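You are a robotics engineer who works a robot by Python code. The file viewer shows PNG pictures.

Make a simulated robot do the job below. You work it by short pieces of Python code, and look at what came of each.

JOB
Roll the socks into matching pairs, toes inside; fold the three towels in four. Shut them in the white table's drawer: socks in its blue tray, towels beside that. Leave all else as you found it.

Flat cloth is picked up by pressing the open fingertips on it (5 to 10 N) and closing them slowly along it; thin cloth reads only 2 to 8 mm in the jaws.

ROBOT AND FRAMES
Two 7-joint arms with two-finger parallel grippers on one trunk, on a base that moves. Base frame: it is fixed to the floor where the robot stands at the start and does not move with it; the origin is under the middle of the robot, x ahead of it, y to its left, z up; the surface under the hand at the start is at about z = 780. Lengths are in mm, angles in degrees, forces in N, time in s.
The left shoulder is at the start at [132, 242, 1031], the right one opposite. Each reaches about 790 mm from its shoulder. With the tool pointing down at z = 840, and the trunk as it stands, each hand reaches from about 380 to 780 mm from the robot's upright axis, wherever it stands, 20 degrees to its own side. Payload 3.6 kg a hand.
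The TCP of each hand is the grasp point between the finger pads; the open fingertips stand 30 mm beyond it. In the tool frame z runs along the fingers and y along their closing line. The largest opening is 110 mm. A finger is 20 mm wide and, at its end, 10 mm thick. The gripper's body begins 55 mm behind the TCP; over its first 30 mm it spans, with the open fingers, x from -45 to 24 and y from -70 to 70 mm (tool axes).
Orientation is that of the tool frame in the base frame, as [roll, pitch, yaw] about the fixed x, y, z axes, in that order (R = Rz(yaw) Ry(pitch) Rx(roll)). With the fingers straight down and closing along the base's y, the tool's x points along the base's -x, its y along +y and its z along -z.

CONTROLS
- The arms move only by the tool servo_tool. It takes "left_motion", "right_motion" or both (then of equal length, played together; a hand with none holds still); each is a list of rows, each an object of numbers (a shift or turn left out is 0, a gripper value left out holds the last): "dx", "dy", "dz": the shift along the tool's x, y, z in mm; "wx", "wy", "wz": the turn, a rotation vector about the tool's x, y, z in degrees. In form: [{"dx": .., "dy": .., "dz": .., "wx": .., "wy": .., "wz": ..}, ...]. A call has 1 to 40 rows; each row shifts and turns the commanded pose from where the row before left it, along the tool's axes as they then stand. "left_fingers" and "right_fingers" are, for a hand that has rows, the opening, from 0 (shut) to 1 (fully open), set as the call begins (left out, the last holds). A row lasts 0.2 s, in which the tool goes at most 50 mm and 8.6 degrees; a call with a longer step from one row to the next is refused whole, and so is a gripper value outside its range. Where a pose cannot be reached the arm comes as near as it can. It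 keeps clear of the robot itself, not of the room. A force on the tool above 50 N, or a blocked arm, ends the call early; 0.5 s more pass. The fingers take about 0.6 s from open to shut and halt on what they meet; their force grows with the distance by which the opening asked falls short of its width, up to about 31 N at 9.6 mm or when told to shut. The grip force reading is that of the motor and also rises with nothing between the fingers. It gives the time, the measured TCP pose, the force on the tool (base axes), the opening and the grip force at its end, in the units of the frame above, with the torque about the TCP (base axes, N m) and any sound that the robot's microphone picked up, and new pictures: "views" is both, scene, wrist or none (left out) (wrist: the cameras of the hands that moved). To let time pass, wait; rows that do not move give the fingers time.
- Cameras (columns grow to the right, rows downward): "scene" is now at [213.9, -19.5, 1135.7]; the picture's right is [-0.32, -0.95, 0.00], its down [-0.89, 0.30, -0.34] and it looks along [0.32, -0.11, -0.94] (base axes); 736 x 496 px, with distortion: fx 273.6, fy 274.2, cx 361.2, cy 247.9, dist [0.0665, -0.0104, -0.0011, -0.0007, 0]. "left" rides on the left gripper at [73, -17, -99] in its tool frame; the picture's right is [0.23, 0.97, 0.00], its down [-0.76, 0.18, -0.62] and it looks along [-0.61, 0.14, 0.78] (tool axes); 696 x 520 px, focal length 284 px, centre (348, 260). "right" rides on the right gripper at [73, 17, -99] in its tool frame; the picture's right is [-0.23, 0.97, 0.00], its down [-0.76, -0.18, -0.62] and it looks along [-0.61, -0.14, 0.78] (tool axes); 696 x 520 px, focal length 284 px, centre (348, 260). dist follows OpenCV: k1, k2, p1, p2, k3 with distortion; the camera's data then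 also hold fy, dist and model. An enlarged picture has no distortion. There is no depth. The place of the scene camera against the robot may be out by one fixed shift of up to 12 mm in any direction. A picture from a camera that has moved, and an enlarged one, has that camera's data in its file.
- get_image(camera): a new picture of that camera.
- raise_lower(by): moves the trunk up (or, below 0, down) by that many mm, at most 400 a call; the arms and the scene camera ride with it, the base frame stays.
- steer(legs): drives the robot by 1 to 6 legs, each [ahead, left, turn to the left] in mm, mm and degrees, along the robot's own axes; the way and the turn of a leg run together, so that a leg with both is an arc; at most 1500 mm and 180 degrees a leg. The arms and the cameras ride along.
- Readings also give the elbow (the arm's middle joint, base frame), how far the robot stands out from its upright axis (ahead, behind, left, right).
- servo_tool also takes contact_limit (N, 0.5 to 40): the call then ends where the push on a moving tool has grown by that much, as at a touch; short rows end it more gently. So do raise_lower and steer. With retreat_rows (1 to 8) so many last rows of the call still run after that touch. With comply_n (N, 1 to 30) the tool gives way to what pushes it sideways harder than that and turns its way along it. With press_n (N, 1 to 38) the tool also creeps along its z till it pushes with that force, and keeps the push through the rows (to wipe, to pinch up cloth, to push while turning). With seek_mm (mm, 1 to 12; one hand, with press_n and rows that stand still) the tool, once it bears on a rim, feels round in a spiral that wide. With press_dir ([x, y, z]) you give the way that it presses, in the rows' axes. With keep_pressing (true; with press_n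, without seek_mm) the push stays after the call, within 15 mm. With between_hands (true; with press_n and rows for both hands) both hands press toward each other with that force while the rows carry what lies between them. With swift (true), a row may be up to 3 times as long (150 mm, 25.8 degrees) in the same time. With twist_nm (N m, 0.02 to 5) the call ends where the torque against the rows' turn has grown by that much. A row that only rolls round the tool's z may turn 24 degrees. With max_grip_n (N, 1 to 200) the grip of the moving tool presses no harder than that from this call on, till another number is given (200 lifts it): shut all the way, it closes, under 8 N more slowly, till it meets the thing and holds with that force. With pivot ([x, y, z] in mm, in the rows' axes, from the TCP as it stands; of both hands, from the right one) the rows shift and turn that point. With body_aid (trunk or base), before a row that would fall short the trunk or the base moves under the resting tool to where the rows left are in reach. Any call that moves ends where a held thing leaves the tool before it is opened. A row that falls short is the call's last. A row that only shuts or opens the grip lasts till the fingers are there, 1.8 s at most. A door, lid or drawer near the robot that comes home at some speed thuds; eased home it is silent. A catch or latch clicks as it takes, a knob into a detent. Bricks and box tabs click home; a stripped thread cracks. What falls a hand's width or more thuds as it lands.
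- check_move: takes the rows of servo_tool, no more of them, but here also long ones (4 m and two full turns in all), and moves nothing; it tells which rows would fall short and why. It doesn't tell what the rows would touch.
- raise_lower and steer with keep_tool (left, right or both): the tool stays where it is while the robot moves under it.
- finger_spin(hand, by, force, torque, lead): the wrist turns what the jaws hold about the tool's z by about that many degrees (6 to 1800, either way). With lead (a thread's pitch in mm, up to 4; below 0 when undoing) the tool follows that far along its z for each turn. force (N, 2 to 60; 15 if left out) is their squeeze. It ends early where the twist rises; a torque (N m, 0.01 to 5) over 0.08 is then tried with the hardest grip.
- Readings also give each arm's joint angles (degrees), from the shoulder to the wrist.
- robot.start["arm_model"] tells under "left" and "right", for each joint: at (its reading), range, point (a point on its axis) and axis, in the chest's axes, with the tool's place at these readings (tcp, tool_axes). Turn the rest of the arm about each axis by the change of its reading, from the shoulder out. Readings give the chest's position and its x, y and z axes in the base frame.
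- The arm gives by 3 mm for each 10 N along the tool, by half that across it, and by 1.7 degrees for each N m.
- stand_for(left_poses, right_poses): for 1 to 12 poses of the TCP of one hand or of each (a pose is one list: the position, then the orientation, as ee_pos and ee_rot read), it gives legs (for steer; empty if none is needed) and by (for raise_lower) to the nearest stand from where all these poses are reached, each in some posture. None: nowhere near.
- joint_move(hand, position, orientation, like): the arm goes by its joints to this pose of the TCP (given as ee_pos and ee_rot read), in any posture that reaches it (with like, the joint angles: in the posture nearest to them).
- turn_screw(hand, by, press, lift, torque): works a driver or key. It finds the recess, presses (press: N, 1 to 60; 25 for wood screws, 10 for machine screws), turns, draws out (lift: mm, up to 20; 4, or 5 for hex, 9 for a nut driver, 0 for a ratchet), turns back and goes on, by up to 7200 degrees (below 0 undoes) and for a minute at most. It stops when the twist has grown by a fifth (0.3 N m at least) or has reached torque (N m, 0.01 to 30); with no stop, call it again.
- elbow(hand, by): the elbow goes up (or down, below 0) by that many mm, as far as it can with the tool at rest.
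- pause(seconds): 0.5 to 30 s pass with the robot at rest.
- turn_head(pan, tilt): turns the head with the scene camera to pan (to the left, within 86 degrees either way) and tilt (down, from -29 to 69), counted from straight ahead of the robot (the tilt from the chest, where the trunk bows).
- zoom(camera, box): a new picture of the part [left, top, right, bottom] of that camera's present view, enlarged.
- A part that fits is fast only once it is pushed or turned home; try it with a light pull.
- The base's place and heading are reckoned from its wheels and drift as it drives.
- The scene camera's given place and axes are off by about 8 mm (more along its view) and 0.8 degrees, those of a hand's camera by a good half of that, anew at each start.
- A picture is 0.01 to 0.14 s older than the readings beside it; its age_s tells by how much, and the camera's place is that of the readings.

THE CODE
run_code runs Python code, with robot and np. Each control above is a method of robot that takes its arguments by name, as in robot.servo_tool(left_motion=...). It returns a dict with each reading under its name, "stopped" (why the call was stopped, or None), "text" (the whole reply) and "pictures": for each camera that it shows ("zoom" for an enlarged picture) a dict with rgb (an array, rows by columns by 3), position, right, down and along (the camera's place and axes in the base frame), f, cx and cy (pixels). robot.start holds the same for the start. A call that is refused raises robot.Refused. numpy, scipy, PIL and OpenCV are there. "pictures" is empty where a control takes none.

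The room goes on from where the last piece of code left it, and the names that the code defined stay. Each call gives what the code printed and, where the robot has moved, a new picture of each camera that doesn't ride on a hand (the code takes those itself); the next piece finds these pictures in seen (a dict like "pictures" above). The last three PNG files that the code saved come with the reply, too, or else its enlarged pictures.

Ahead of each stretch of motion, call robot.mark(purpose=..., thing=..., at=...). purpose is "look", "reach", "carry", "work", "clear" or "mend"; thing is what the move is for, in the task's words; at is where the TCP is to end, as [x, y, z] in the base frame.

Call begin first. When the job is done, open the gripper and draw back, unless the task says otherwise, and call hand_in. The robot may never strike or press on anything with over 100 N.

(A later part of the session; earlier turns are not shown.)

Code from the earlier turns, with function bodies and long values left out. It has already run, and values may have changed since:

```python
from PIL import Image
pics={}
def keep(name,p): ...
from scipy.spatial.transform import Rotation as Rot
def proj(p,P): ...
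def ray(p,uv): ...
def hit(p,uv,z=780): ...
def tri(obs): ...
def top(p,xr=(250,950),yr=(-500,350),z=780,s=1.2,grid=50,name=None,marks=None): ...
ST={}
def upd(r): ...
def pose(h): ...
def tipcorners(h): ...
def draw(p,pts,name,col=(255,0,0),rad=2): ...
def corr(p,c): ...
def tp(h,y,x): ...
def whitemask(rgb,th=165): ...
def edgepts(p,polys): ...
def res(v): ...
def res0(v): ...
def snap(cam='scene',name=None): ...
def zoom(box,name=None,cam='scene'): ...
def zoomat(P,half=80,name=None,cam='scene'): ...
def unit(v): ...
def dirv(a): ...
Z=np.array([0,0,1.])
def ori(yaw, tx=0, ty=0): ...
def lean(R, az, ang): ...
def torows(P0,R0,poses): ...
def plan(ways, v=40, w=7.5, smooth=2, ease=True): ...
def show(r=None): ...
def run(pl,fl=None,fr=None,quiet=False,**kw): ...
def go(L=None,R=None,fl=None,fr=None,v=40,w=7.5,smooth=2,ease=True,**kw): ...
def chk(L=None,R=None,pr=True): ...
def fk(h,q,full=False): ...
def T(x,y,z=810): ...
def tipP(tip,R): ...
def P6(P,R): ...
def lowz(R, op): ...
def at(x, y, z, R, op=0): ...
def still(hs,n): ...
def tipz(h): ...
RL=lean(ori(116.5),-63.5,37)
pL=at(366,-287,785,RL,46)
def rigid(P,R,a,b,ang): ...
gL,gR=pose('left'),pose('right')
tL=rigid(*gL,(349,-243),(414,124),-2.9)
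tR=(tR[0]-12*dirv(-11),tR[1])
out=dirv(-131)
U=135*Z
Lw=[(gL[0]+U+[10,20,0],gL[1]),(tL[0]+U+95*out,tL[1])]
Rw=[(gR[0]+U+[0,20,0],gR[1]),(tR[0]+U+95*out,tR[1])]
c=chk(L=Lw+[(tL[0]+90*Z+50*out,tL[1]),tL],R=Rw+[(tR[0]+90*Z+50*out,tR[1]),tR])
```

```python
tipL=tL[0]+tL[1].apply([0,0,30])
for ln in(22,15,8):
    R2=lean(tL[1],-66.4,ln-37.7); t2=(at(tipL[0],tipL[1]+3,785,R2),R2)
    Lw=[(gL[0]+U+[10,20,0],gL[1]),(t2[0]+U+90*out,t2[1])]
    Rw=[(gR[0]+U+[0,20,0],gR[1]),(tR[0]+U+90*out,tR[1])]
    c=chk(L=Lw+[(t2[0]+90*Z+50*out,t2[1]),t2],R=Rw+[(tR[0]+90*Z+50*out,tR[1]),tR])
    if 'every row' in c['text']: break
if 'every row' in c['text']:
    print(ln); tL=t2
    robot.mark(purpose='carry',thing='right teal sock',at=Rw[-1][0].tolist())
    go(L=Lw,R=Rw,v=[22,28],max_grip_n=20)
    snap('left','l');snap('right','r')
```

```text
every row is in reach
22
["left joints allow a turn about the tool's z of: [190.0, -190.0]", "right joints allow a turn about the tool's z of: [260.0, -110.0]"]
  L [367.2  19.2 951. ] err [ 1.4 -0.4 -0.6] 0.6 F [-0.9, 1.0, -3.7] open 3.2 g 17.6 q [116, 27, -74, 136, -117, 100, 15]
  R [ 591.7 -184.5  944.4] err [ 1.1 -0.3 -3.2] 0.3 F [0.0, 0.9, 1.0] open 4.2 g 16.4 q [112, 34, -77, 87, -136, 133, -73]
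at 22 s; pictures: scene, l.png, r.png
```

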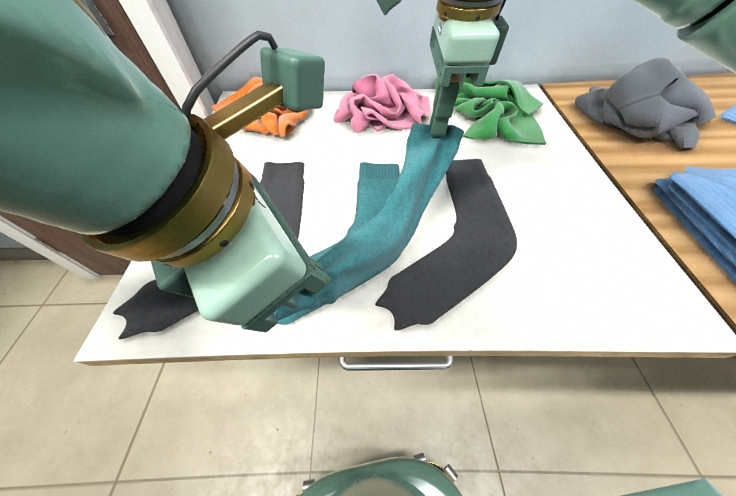

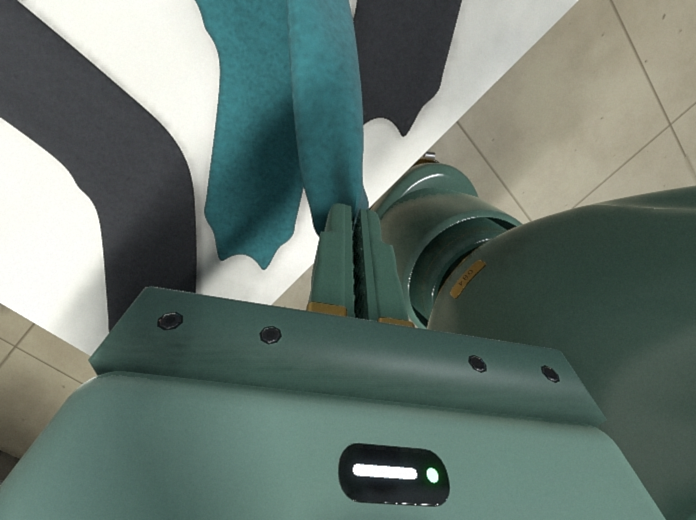

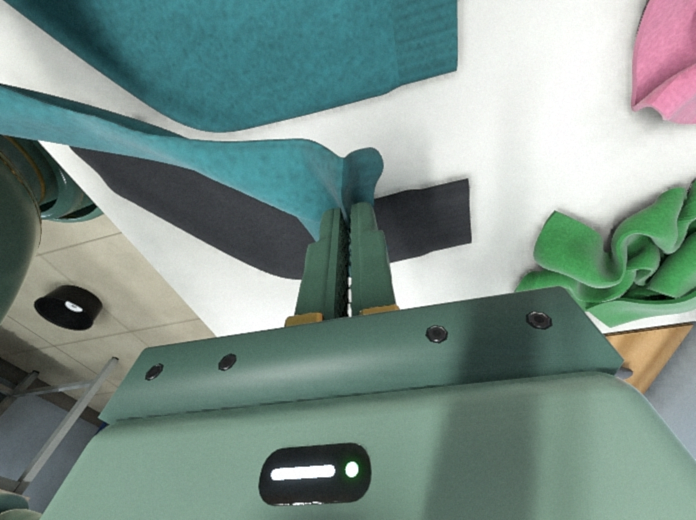

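```python
print(hit(pics['l'],[(220,259),(265,269)],782).round(1), hit(pics['r'],[(457,69),(395,88)],782).round(1))
print(tL[0]+tL[1].apply([0,0,30]),tR[0])
pics['greenB']=zoom([500,150,696,340],'z1','right'); pics['pinkB']=zoom([580,0,696,140],'z2','right')
```

```text
[[432.1 132.  782. ]
 [389.  115.8 782. ]] [[ 690.9 -164.8  782. ]
 [ 643.3 -156.3  782. ]]
[429.35081377  77.22303523 788.76899804] [ 649.66707672 -116.23993706  812.6       ]
at 22 s; pictures: z1.png, z2.png
```

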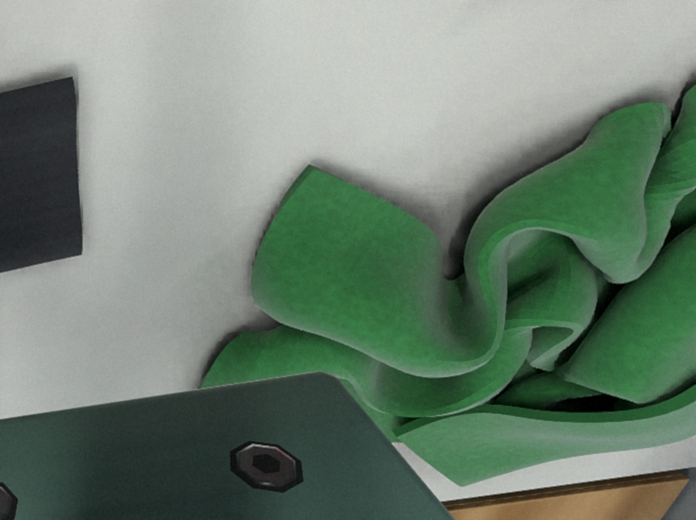

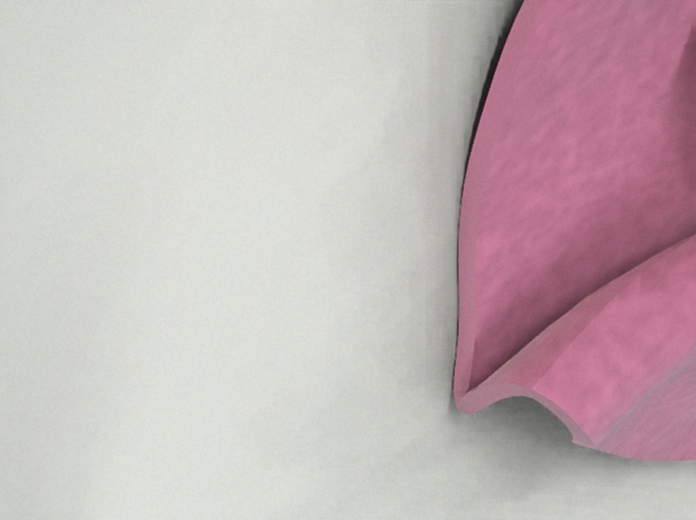

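```python
tL=(tL[0]+[2,-1,4],tL[1]); tR=(tR[0]+[6,-4,5],tR[1])
offs=[92*out+105*Z,55*out+58*Z,10*out+12*Z,0*Z]
robot.mark(purpose='carry',thing='right teal sock',at=tR[0].tolist())
go(L=[(tL[0]+o,tL[1]) for o in offs],R=[(tR[0]+o,tR[1]) for o in offs],v=[16,18,16,10])
snap('left','l');snap('right','r'); zoomat(T(530,-30,782),220,'z1')
```

```text
["left joints allow a turn about the tool's z of: [210.0, -200.0]", "right joints allow a turn about the tool's z of: [250.0, -110.0]"]
  L [427.4  86.7 820.3] err [ 0.5  0.2 -0.3] 0.3 F [-1.4, 1.2, -3.0] open 3.2 g 17.3 q [100, 45, -89, 135, -131, 84, 2]
  R [ 655.  -120.3  818. ] err [-0.7 -0.1  0.4] 0.4 F [-0.1, 0.8, 2.0] open 4.3 g 16.1 q [100, 17, -79, 65, -139, 116, -71]
at 25 s; pictures: scene, l.png, r.png, z1.png
```

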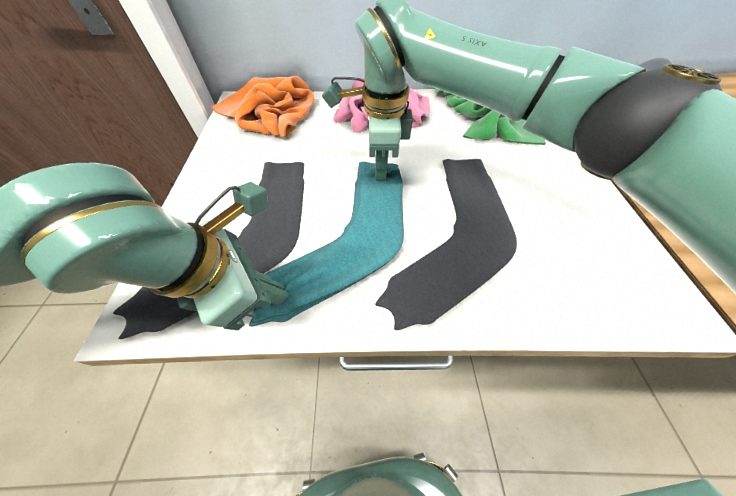

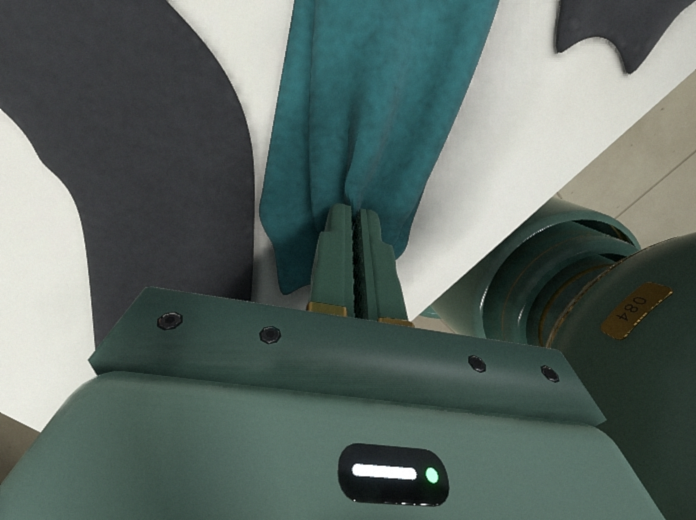

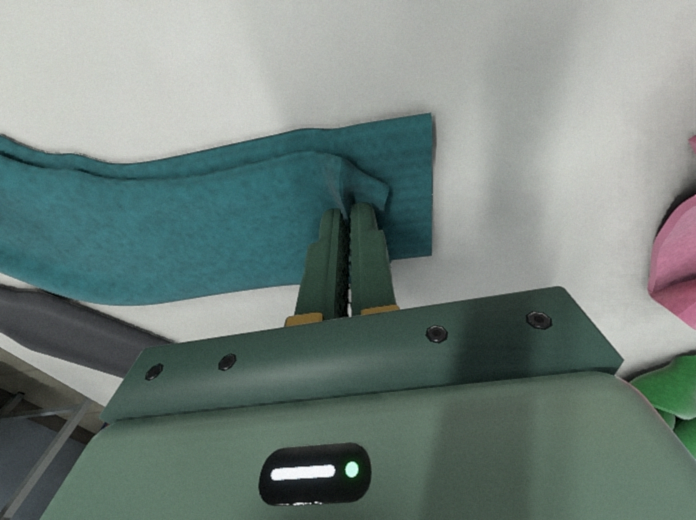

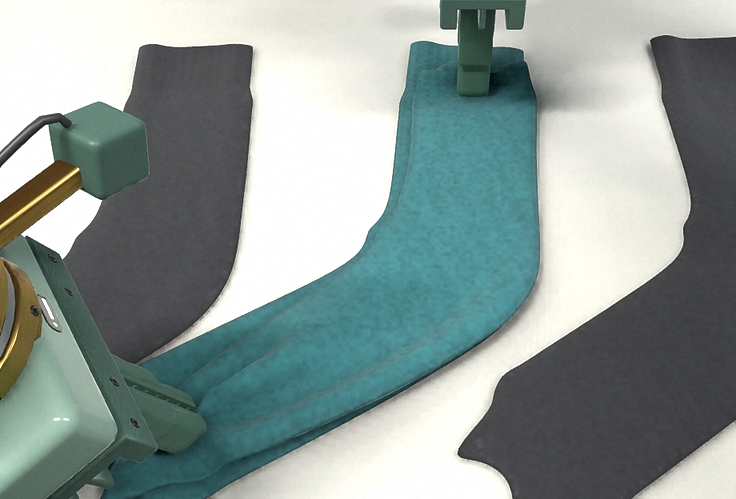

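```python
S=snap(); print(hit(S,[(264.5,163.5),(304,163.5)],783).round(1))
robot.mark(purpose='clear',thing='teal socks',at=(tR[0]+40*Z).tolist())
run({'left':[(tL[0]-1.5*Z,tL[1])]*3,'right':[(tR[0]-1*Z,tR[1])]*3},fl=46,fr=42)
RL=lean(ori(117.5),-62.5,12); RR=lean(ori(-96),84,8)
pL=at(397,-109,789,RL,46); pR=at(640,-292.5,788,RR,42)
Lw=[(tL[0]+40*Z,tL[1]),(pL+40*Z,RL),(pL,RL)]
Rw=[(tR[0]+40*Z,tR[1]),(pR+40*Z,RR),(pR,RR)]
c=chk(L=Lw,R=Rw)
if 'every row' in c['text']:
    robot.mark(purpose='reach',thing='right grey sock',at=pR.tolist())
    go(L=Lw,R=Rw,v=[20,40,18])
    snap('left','l');snap('right','r'); zoomat(T(530,-30,782),220,'z1')
```

```text
[[740.4 105.7 783. ]
 [726.6  25.9 783. ]]
["left joints allow a turn about the tool's z of: [210.0, -200.0]", "right joints allow a turn about the tool's z of: [250.0, -110.0]"]
  L [426.6  86.1 819. ] err [-0.3 -0.4 -0.1] 0.3 F [-0.7, 1.3, -3.5] open 46.2 g 0.1 q [100, 44, -89, 135, -131, 84, 2]
  R [ 655.6 -120.3  816.4] err [-0.1 -0.1 -0.2] 0.3 F [0.3, 1.0, 1.6] open 42.2 g 0.1 q [100, 18, -79, 65, -139, 115, -70]
every row is in reach
["left joints allow a turn about the tool's z of: [200.0, -170.0]", "right joints allow a turn about the tool's z of: [280.0, -80.0]"]
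  L [ 393.8 -103.5  821.6] err [-0.3 -0.   1.2] 0.2 F [-1.3, 1.2, -3.9] open 46.2 g 0.1 q [105, 0, -92, 110, -132, 97, 18]
  R [ 639.9 -297.   818.4] err [ 0.3 -0.3 -0.7] 0.2 F [0.2, 1.0, 0.9] open 42.2 g 0.0 q [94, 44, -71, 75, -132, 111, -91]
at 28 s; pictures: scene, l.png, r.png, z1.png
```

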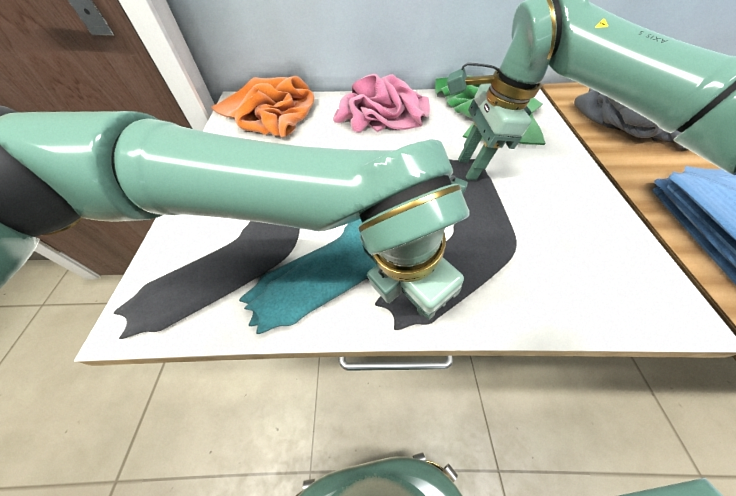

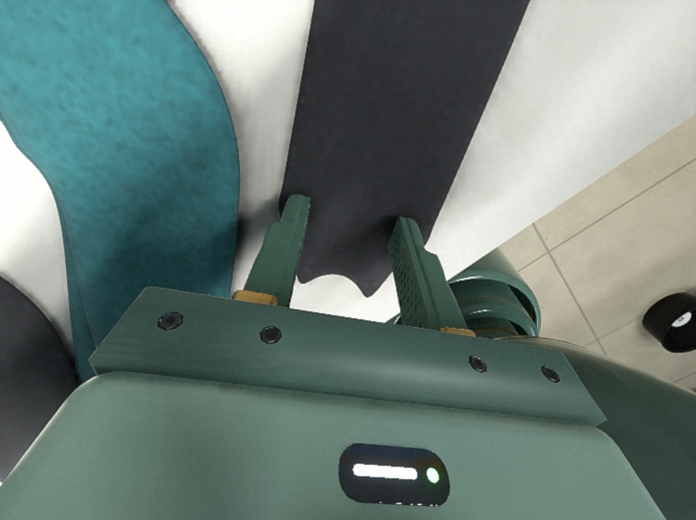

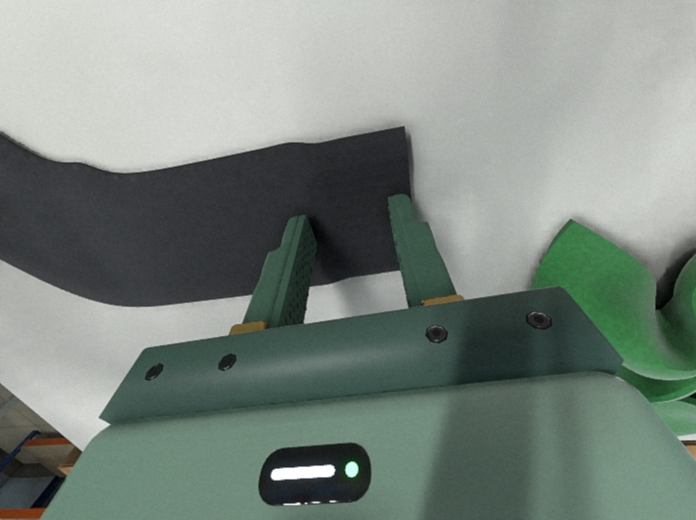

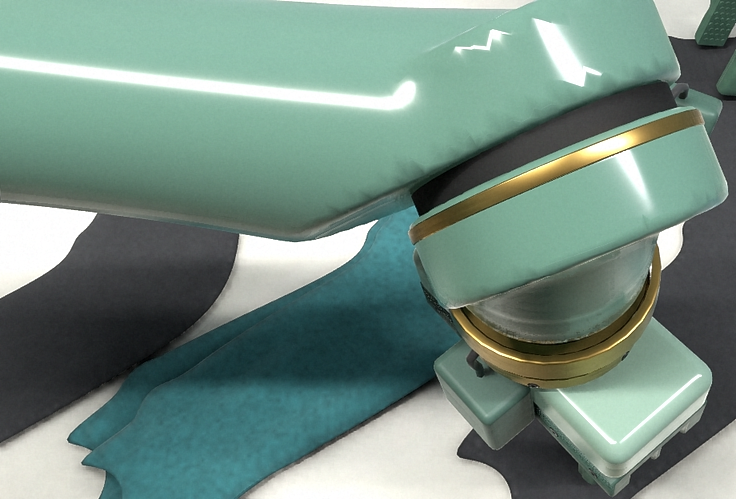

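```python
robot.mark(purpose='reach',thing='right grey sock',at=(pR-5*Z).tolist())
go(L=[(pL+[-1,0,-3],RL)],R=[(pR-3*Z,RR)],quiet=True)
run(still(['left','right'],5),press_n=6)
run(still(['left','right'],3),fl=0,fr=0,press_n=6,max_grip_n=7)
print(tipz('left'),tipz('right'),ST['t'])
gL,gR=pose('left'),pose('right')
tL=rigid(*gL,(376.5,-66.5),(432.5,290),.5); tR=rigid(*gR,(376.5,-66.5),(432.5,290),.5)
tip=tR[0]+tR[1].apply([0,0,30])-12*dirv(-6)
out=dirv(-127); U=130*Z
tL=(tL[0]+[5,2,4],tL[1])
for ln in(16,20,24,28):
    R2=lean(ori(-95.5),84.5,ln); tR=(at(tip[0]+1,tip[1]+2,787,R2),R2)
    offs=[90*out+U,92*out+105*Z,55*out+58*Z,10*out+12*Z,0*Z]
    Lw=[(gL[0]+U+[0,20,0],gL[1])]+[(tL[0]+o,tL[1]) for o in offs]
    Rw=[(gR[0]+U+[0,20,0],gR[1])]+[(tR[0]+o,tR[1]) for o in offs]
    c=chk(L=Lw,R=Rw)
    if 'every row' in c['text']: break
print(ln)
snap('left','l');snap('right','r')
```

```text
["left joints allow a turn about the tool's z of: [200.0, -170.0]", "right joints allow a turn about the tool's z of: [280.0, -80.0]"]
["left joints allow a turn about the tool's z of: [200.0, -170.0]", "right joints allow a turn about the tool's z of: [280.0, -90.0]"]
  L [ 393.5 -103.9  815.6] err [-0.1 -0.5 -1.3] 0.1 F [-1.5, 2.5, 5.5] open 46.2 g 0.0 q [105, 0, -93, 109, -132, 96, 19]
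  R [ 639.2 -295.9  813.4] err [-0.1  0.9 -2.8] 0.2 F [-0.5, 0.7, 5.6] open 42.2 g 0.1 q [94, 43, -72, 75, -132, 111, -90]
["left joints allow a turn about the tool's z of: [200.0, -170.0]", "right joints allow a turn about the tool's z of: [280.0, -90.0]"]
  L [ 393.8 -104.8  815.5] err [ 0.3 -0.9 -0.1] 0.2 F [-1.5, 2.1, 6.4] open 3.8 g 8.0 q [105, 0, -93, 109, -132, 96, 18]
  R [ 639.5 -294.9  813.7] err [0.3 1.  0.3] 0.1 F [-0.1, 0.7, 5.8] open 4.6 g 7.2 q [94, 43, -72, 75, -132, 111, -90]
784.0238532131482 782.5672280269948 33.6
right hand would fall short: row 6 (row 6: the arm is stretched; short by 5.0 mm and 0.0 degrees; the last pose is in reach with the trunk moved by -150.0 mm; with body_aid the robot looks for a place from which the rows are in reach)
every row is in reach
20
at 34 s; pictures: scene, l.png, r.png
```

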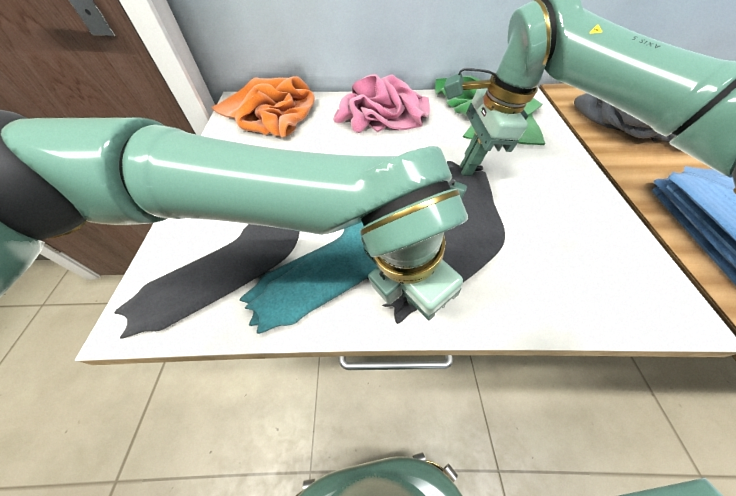

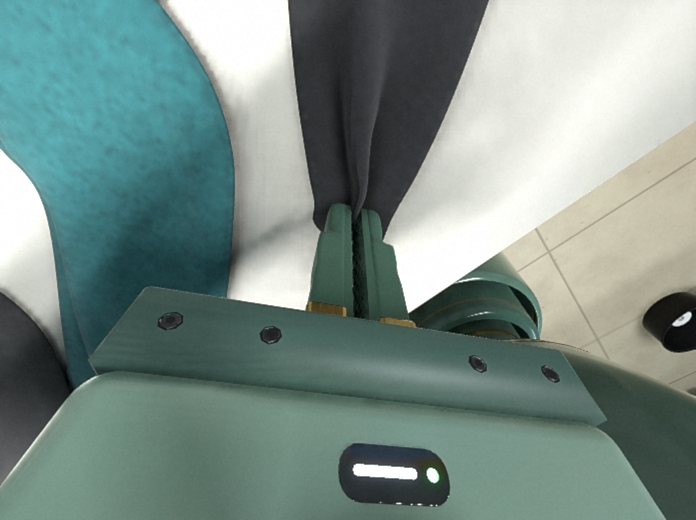

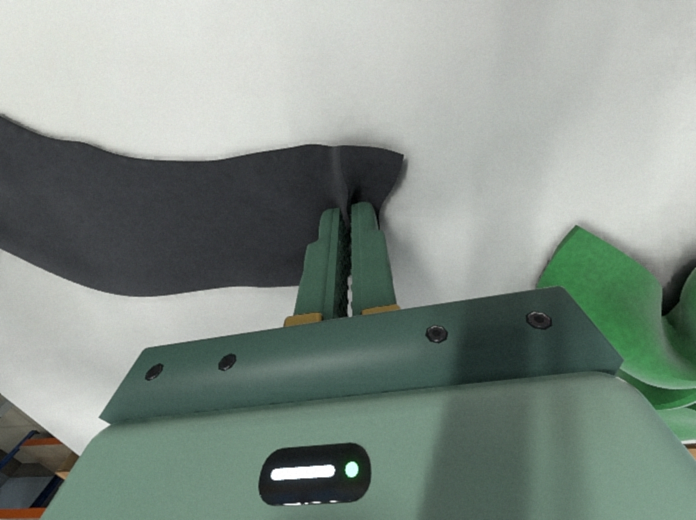

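```python
robot.mark(purpose='carry',thing='right grey sock',at=tR[0].tolist())
go(L=Lw,R=Rw,v=[22,28,16,18,16,10],max_grip_n=20)
snap('left','l');snap('right','r'); zoomat(T(560,140,782),220,'z1')
```

```text
["left joints allow a turn about the tool's z of: [140.0, -230.0]", "right joints allow a turn about the tool's z of: [260.0, -90.0]"]
  L [454.9 254.3 818.2] err [-0.2  0.4 -1.3] 0.3 F [-1.8, 1.0, -2.4] open 3.5 g 17.3 q [100, 70, -86, 130, -122, 92, -29]
  R [687.2  60.9 817.7] err [ 1.1 -0.  -0.9] 0.2 F [-0.1, 0.7, 2.7] open 4.2 g 16.6 q [100, -14, -66, 22, -130, 96, -81]
at 40 s; pictures: scene, l.png, r.png, z1.png
```

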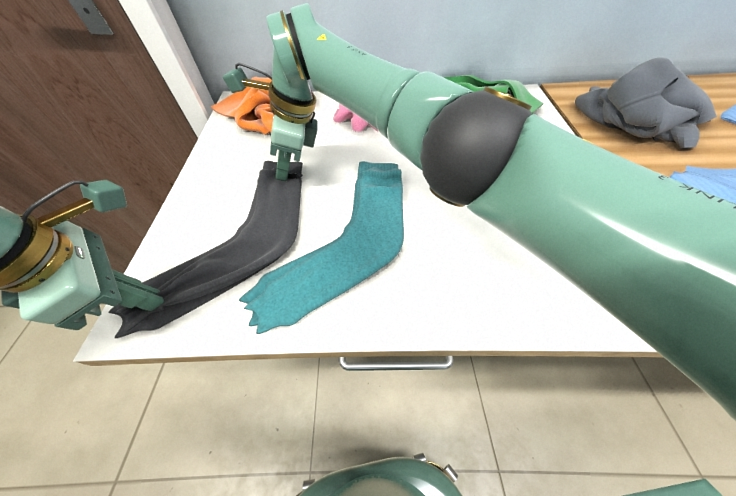

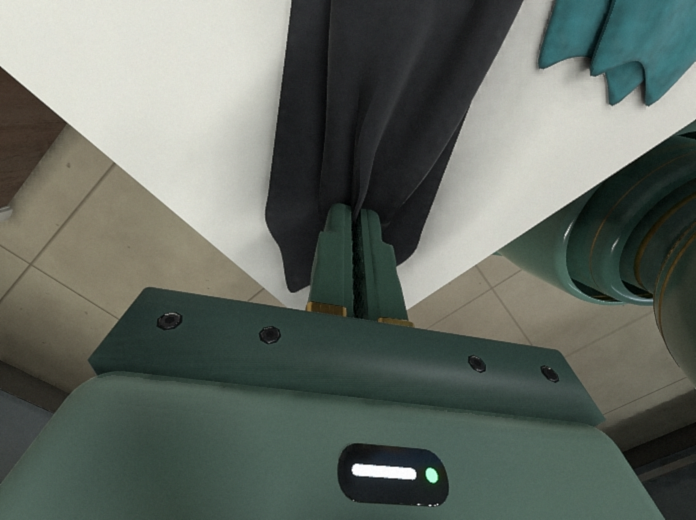

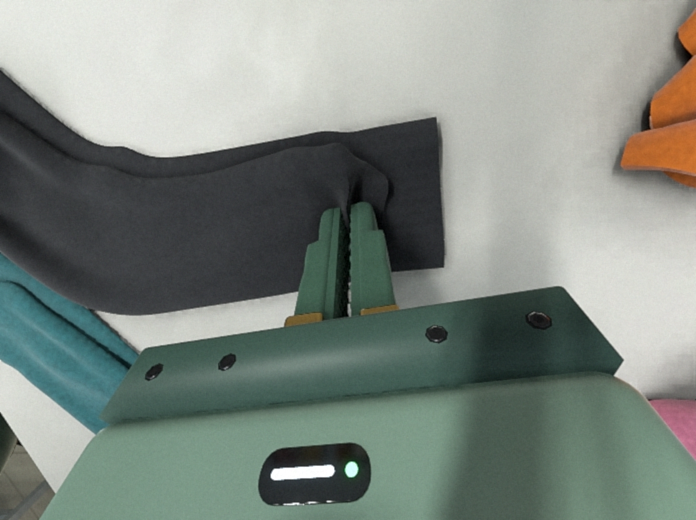

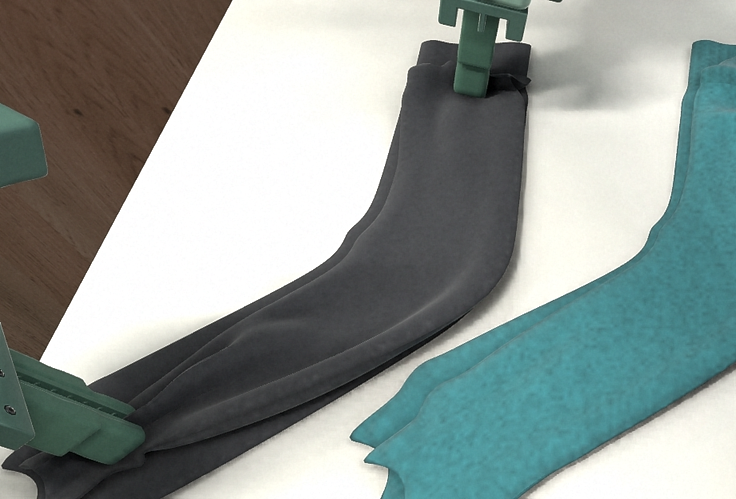

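```python
robot.mark(purpose='clear',thing='grey socks',at=(tR[0]+40*Z).tolist())
run({'left':[(tL[0]-1.5*Z-4*out,tL[1])]*3,'right':[(tR[0]-1*Z-4*out,tR[1])]*3},fl=46,fr=42,quiet=True)
az=-64; R1=lean(ori(az+270),az,4); c0=T(432.5,290,0)+25*dirv(az)
p1=at(c0[0],c0[1],812,R1,42)
Lw=[(pose('left')[0]+35*Z,lean(ori(135),-62,8)),(p1+8*Z,lean(ori(175),az,4)),(p1,R1)]
Rw=[(pose('right')[0]+45*Z+[-10,-15,0],pose('right')[1]),(T(600,-150,890),ori(-120)),(T(540,-330,890),ori(-140))]
tests=[(tipP(T(*(c0+s*dirv(az))[:2],795),lean(ori(az+270),az,a)),lean(ori(az+270),az,a)) for s,a in[(0,0),(70,-40),(30,35),(120,-45),(130,35),(200,-45)]]
c=chk(L=Lw+tests,R=Rw+[Rw[-1]]*6)
if 'every row' in c['text']:
    robot.mark(purpose='reach',thing='toes of the grey socks',at=p1.tolist())
    go(L=Lw,R=Rw,fl=42,v=[25,45,45],w=8)
    snap('left','l'); S=zoomat(T(470,220,782),130,'z1'); top(snap(),xr=(360,760),yr=(-180,340),z=784,s=2,name='t0')
```

```text
["left joints allow a turn about the tool's z of: [140.0, -230.0]", "right joints allow a turn about the tool's z of: [260.0, -90.0]"]
every row is in reach
["left joints allow a turn about the tool's z of: [230.0, -150.0]", "right joints allow a turn about the tool's z of: [230.0, -140.0]"]
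  L [441.9 269.  843.6] err [-0.6 -0.4 -0.5] 0.2 F [-1.8, 1.5, -5.2] open 41.6 g 0.1 q [99, 68, -79, 130, -126, 110, 53]
  R [ 540.1 -329.8  890.5] err [0.1 0.2 0.5] 0.1 F [0.2, 1.2, 1.3] open 42.2 g 0.1 q [99, 60, -69, 103, -139, 130, -45]
at 43 s; pictures: scene, l.png, z1.png, t0.png
```

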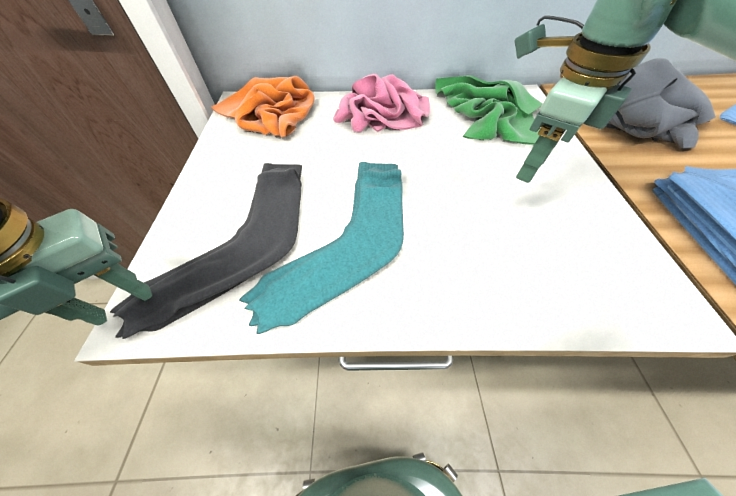

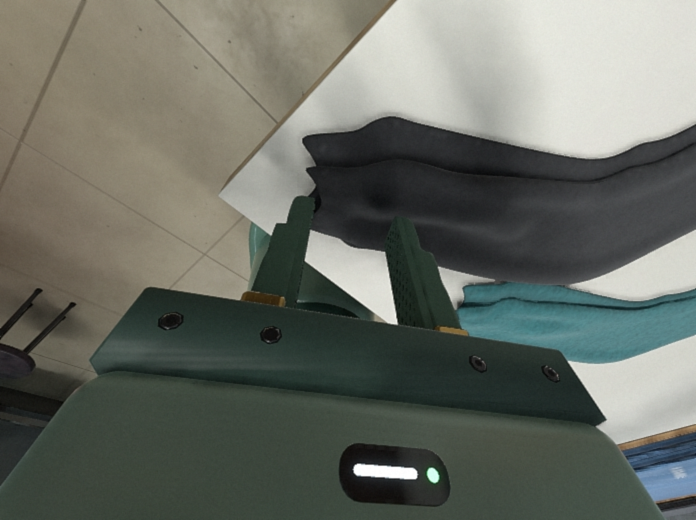

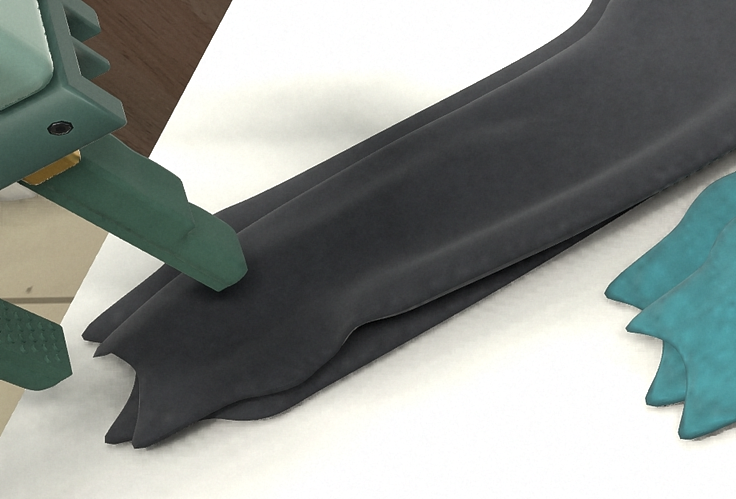

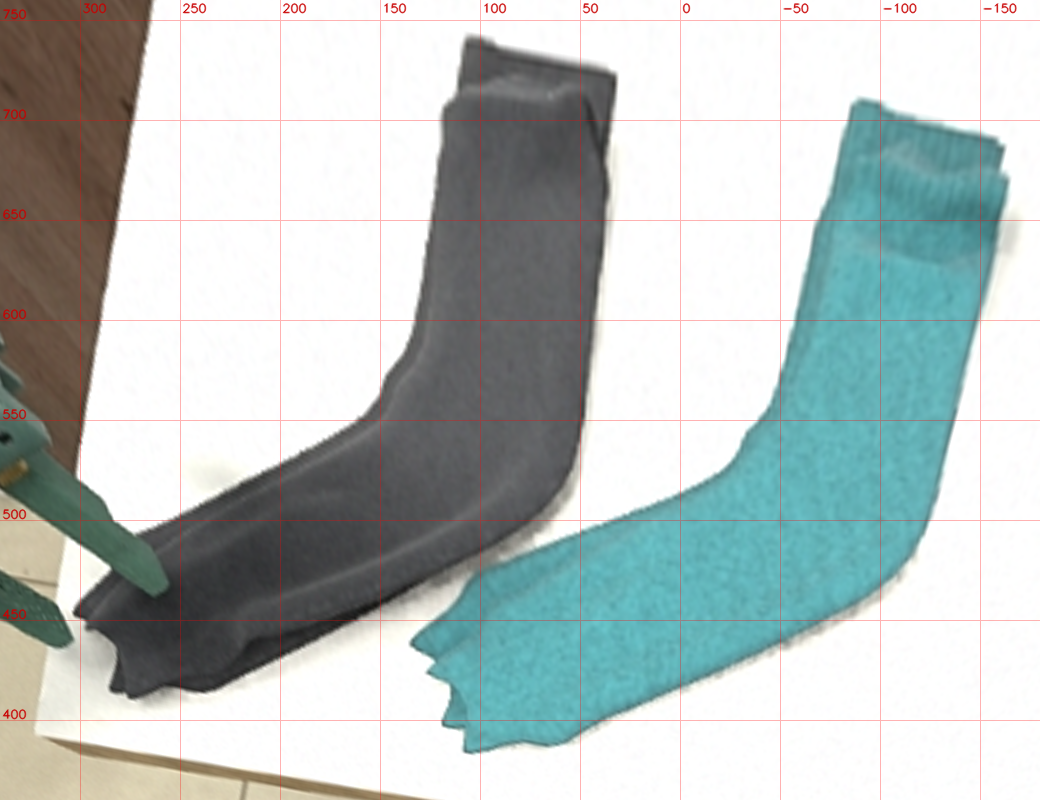

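```python
print(hit(pics['l'],[(304,138),(307,168),(316,187)],785).round(1))
def press(hs,N=6,n=5,**kw):
    # allow for the sensor's offset, read in free air
    off=np.mean([-np.dot(FZ[h],pose(h)[1].apply([0,0,1])) for h in hs])
    return run(still(hs,n),press_n=float(max(1,N+off)),**kw)
FZ={}
def tare():
    for h in('left','right'): FZ[h]=np.array(ST[h+'_ft_force'])
tare()
p2=at(c0[0]-1,c0[1],786,R1,42)
robot.mark(purpose='reach',thing='toes of the grey socks',at=p2.tolist())
go(L=[(p2,R1)],v=14)
press(['left'],7); print(tipz('left'))
snap('left','l'); zoomat(T(450,250,782),90,'z1')
```

```text
[[453.1 307.7 785. ]
 [440.7 297.3 785. ]
 [434.5 286.7 785. ]]
["left joints allow a turn about the tool's z of: [230.0, -140.0]"]
  L [441.3 269.4 817.8] err [-0.2 -0.  -0.3] 0.2 F [-2.0, 1.7, -4.5] open 41.6 g 0.1 q [95, 68, -80, 130, -129, 106, 54]
["left joints allow a turn about the tool's z of: [230.0, -140.0]"]
  L [441.8 268.9 815. ] err [ 0.5 -0.5 -2.8] 0.2 F [-1.5, 1.4, 3.8] open 41.4 g 0.0 q [94, 68, -80, 130, -129, 105, 54]
782.9294814762108
at 45 s; pictures: scene, l.png, z1.png
```

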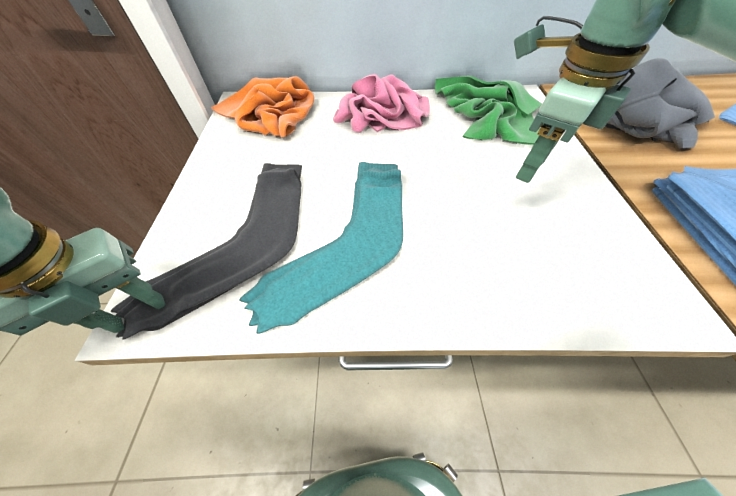

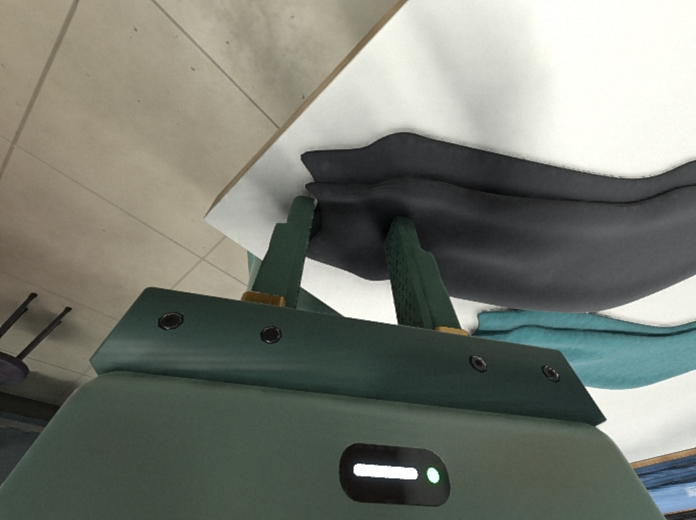

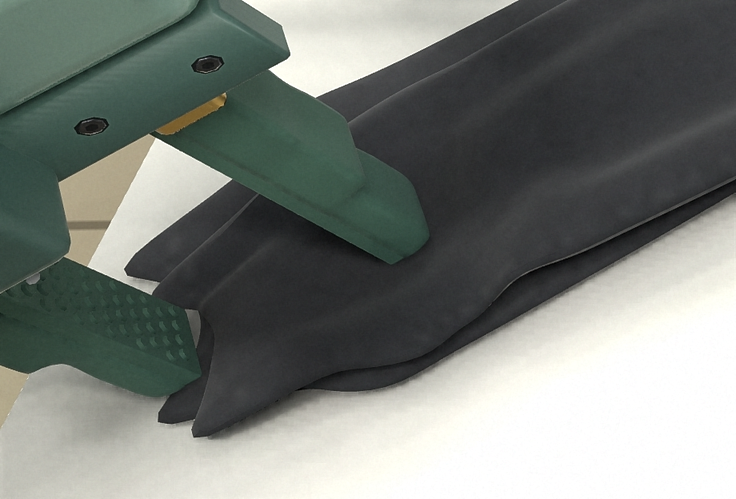

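```python
robot.mark(purpose='work',thing='grey socks',at=pose('left')[0].tolist())
press(['left'],7,n=2,fl=0,max_grip_n=7); print(tipz('left'),ST['t'])
zoom([230,90,490,284],'l','left'); zoomat(T(450,250,790),70,'z1')
```

```text
["left joints allow a turn about the tool's z of: [230.0, -140.0]"]
  L [442.6 268.3 815.5] err [ 0.8 -0.6  0.5] 0.3 F [-1.4, 2.1, 1.8] open 3.7 g 27.4 q [94, 68, -80, 130, -129, 105, 54]
784.7121253791616 48.4
at 48 s; pictures: scene, l.png, z1.png
```

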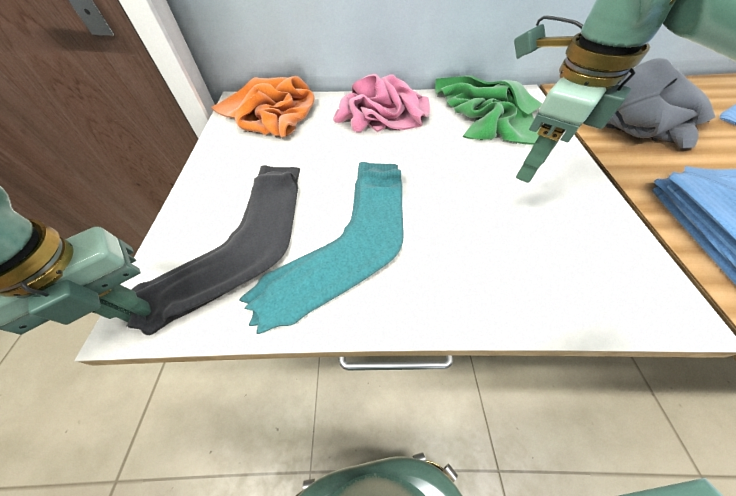

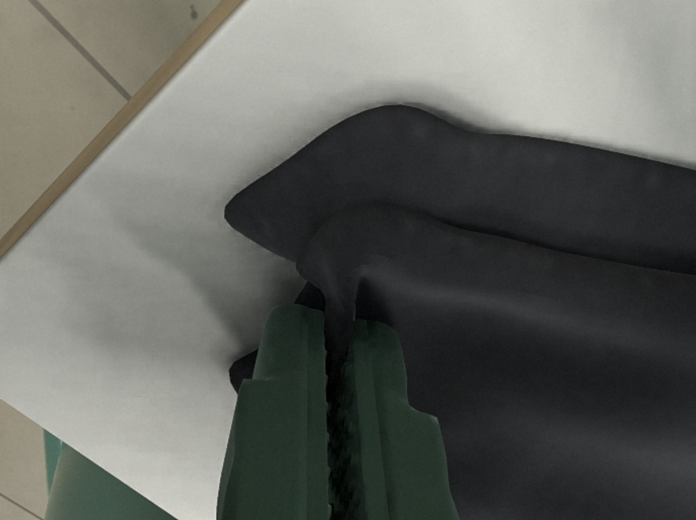

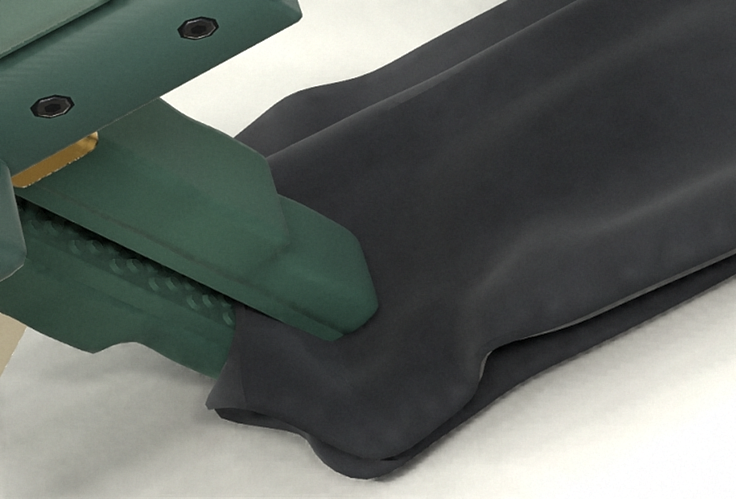

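```python
def tips(h): P,R=pose(h); return P+R.apply([0,0,30])
YAW={'left':270,'right':-90}
def rp(h,xy,z,az,ln,op=0):
    R=lean(ori(az+YAW[h]),az,ln); return (at(xy[0],xy[1],z,R,op),R)
t0=tips('left'); d=dirv(az)
W=[rp('left',t0+4*d,803,az,-10,5),rp('left',t0+22*d,808,az,-30,5),rp('left',t0+38*d,792,az,-48,5)]
robot.mark(purpose='work',thing='grey socks',at=W[-1][0].tolist())
go(L=W,v=12,w=7,max_grip_n=20)
zoom([200,60,520,299],'l','left'); zoomat(T(460,235,790),80,'z1')
```

```text
["left joints allow a turn about the tool's z of: [220.0, -140.0]"]
  L [469.2 212.5 818.8] err [-0.8  0.3 -2.6] 0.2 F [-2.8, 2.1, -4.9] open 3.8 g 18.7 q [119, 20, -120, 98, -132, 144, 42]
at 51 s; pictures: scene, l.png, z1.png
```

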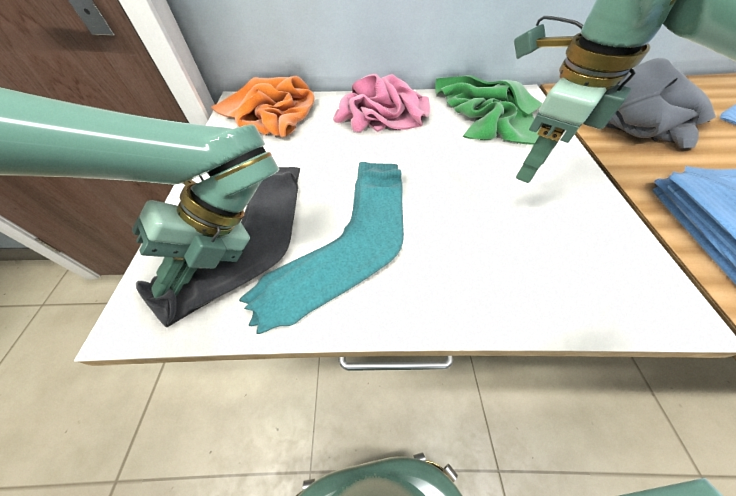

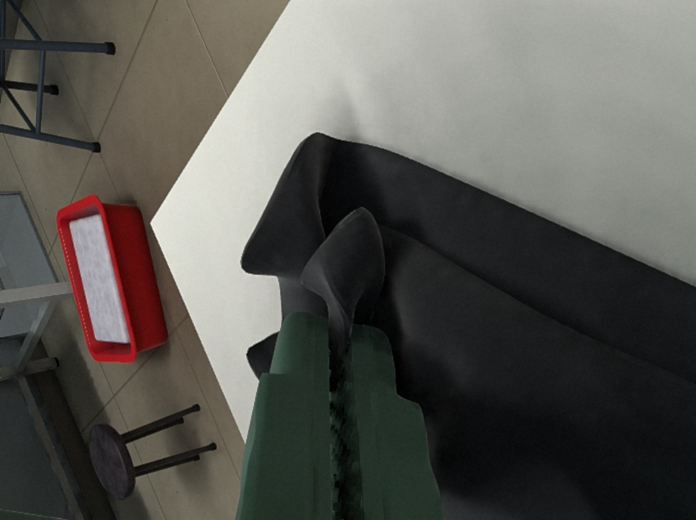

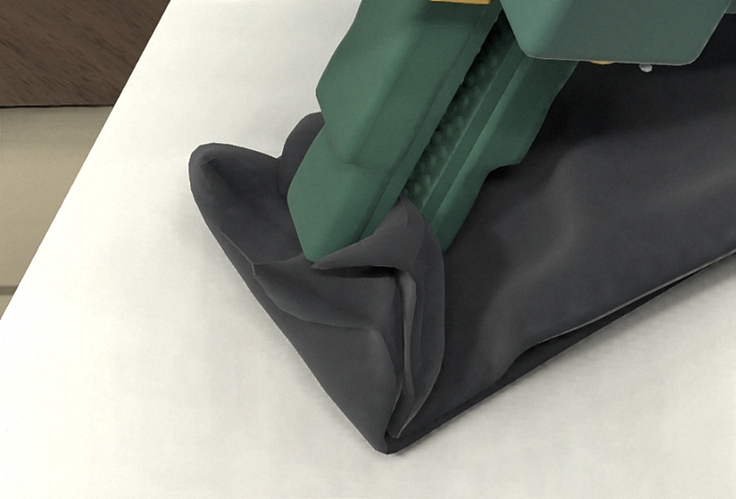

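```python
t1=tips('left')
robot.mark(purpose='work',thing='grey socks',at=(t1+50*Z).tolist())
W=[rp('left',t1+2*d,791,az,-48,16),rp('left',t1+28*d,803,az,-45,16),rp('left',t1+25*d,835,az,-25,16),rp('left',t1-10*d,835,az,5,16)]
go(L=W,fl=16,v=[3,12,20,25],w=8)
zoom([200,60,520,299],'l','left'); zoomat(T(460,235,790),80,'z1')
```

```text
["left joints allow a turn about the tool's z of: [230.0, -140.0]"]
  L [453.6 244.3 866.1] err [-0.2  0.5 -0.4] 0.6 F [-1.6, 1.5, -4.7] open 15.8 g 0.2 q [106, 63, -82, 128, -123, 110, 55]
at 54 s; pictures: scene, l.png, z1.png
```

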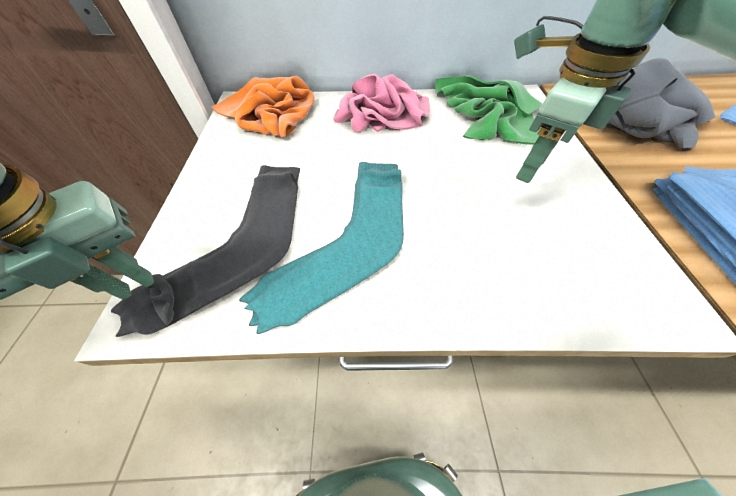

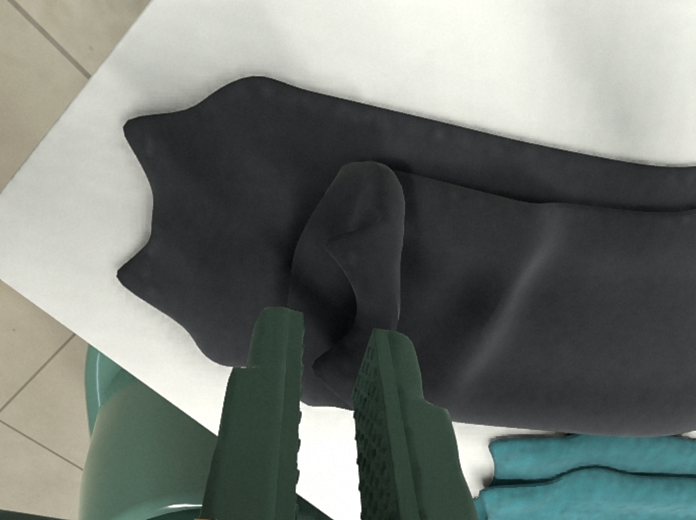

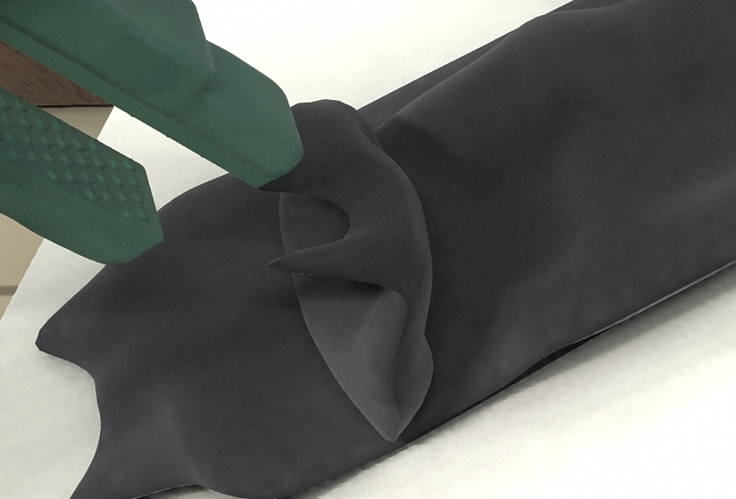

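```python
def enh(p,g=.55):
    q=dict(p); q['rgb']=(255*(p['rgb']/255.)**g).astype(np.uint8); return q
zl=zoom([200,60,520,299],None,'left'); zs=zoomat(T(460,235,790),90)
a=top(enh(zl),xr=(390,530),yr=(160,320),z=786,s=4,grid=20); b=top(enh(zs),xr=(390,530),yr=(160,320),z=786,s=4,grid=20)
Image.fromarray(np.hstack([a,b])).save('t0.png')
```

```text
at 54 s; pictures: t0.png
```

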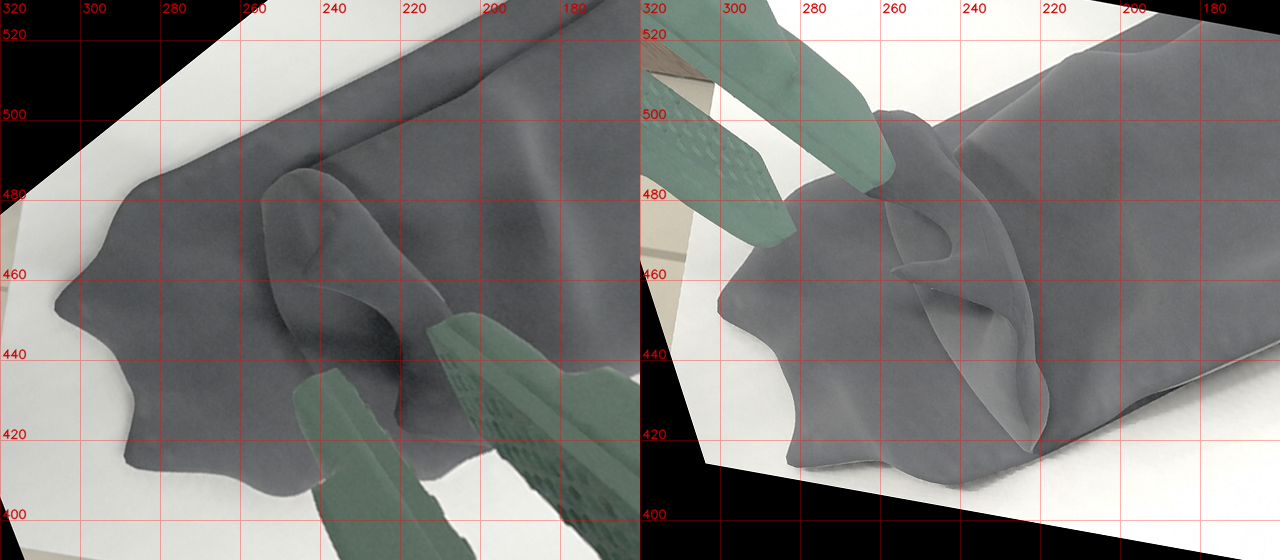

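```python
tare(); o=T(434,297,0)
c=o+20*d
W=[rp('left',c,812,az,3,26),rp('left',c,786,az,3,26)]
robot.mark(purpose='mend',thing='toes of the grey socks',at=W[-1][0].tolist())
go(L=W,fl=26,v=[25,14],quiet=True)
press(['left'],7,n=4,quiet=True); press(['left'],7,n=2,fl=0,max_grip_n=7); print(tipz('left'),ST['t'])
zoom([230,90,490,284],'l','left'); zoomat(T(450,250,790),70,'z1')
```

```text
["left joints allow a turn about the tool's z of: [230.0, -150.0]"]
["left joints allow a turn about the tool's z of: [230.0, -140.0]"]
["left joints allow a turn about the tool's z of: [230.0, -140.0]"]
  L [441.8 279.5 813.8] err [ 0.  -0.1  0. ] 0.5 F [-1.0, 2.1, 3.8] open 3.8 g 11.4 q [99, 69, -85, 129, -127, 104, 54]
783.1647335807603 58.0
at 58 s; pictures: scene, l.png, z1.png
```

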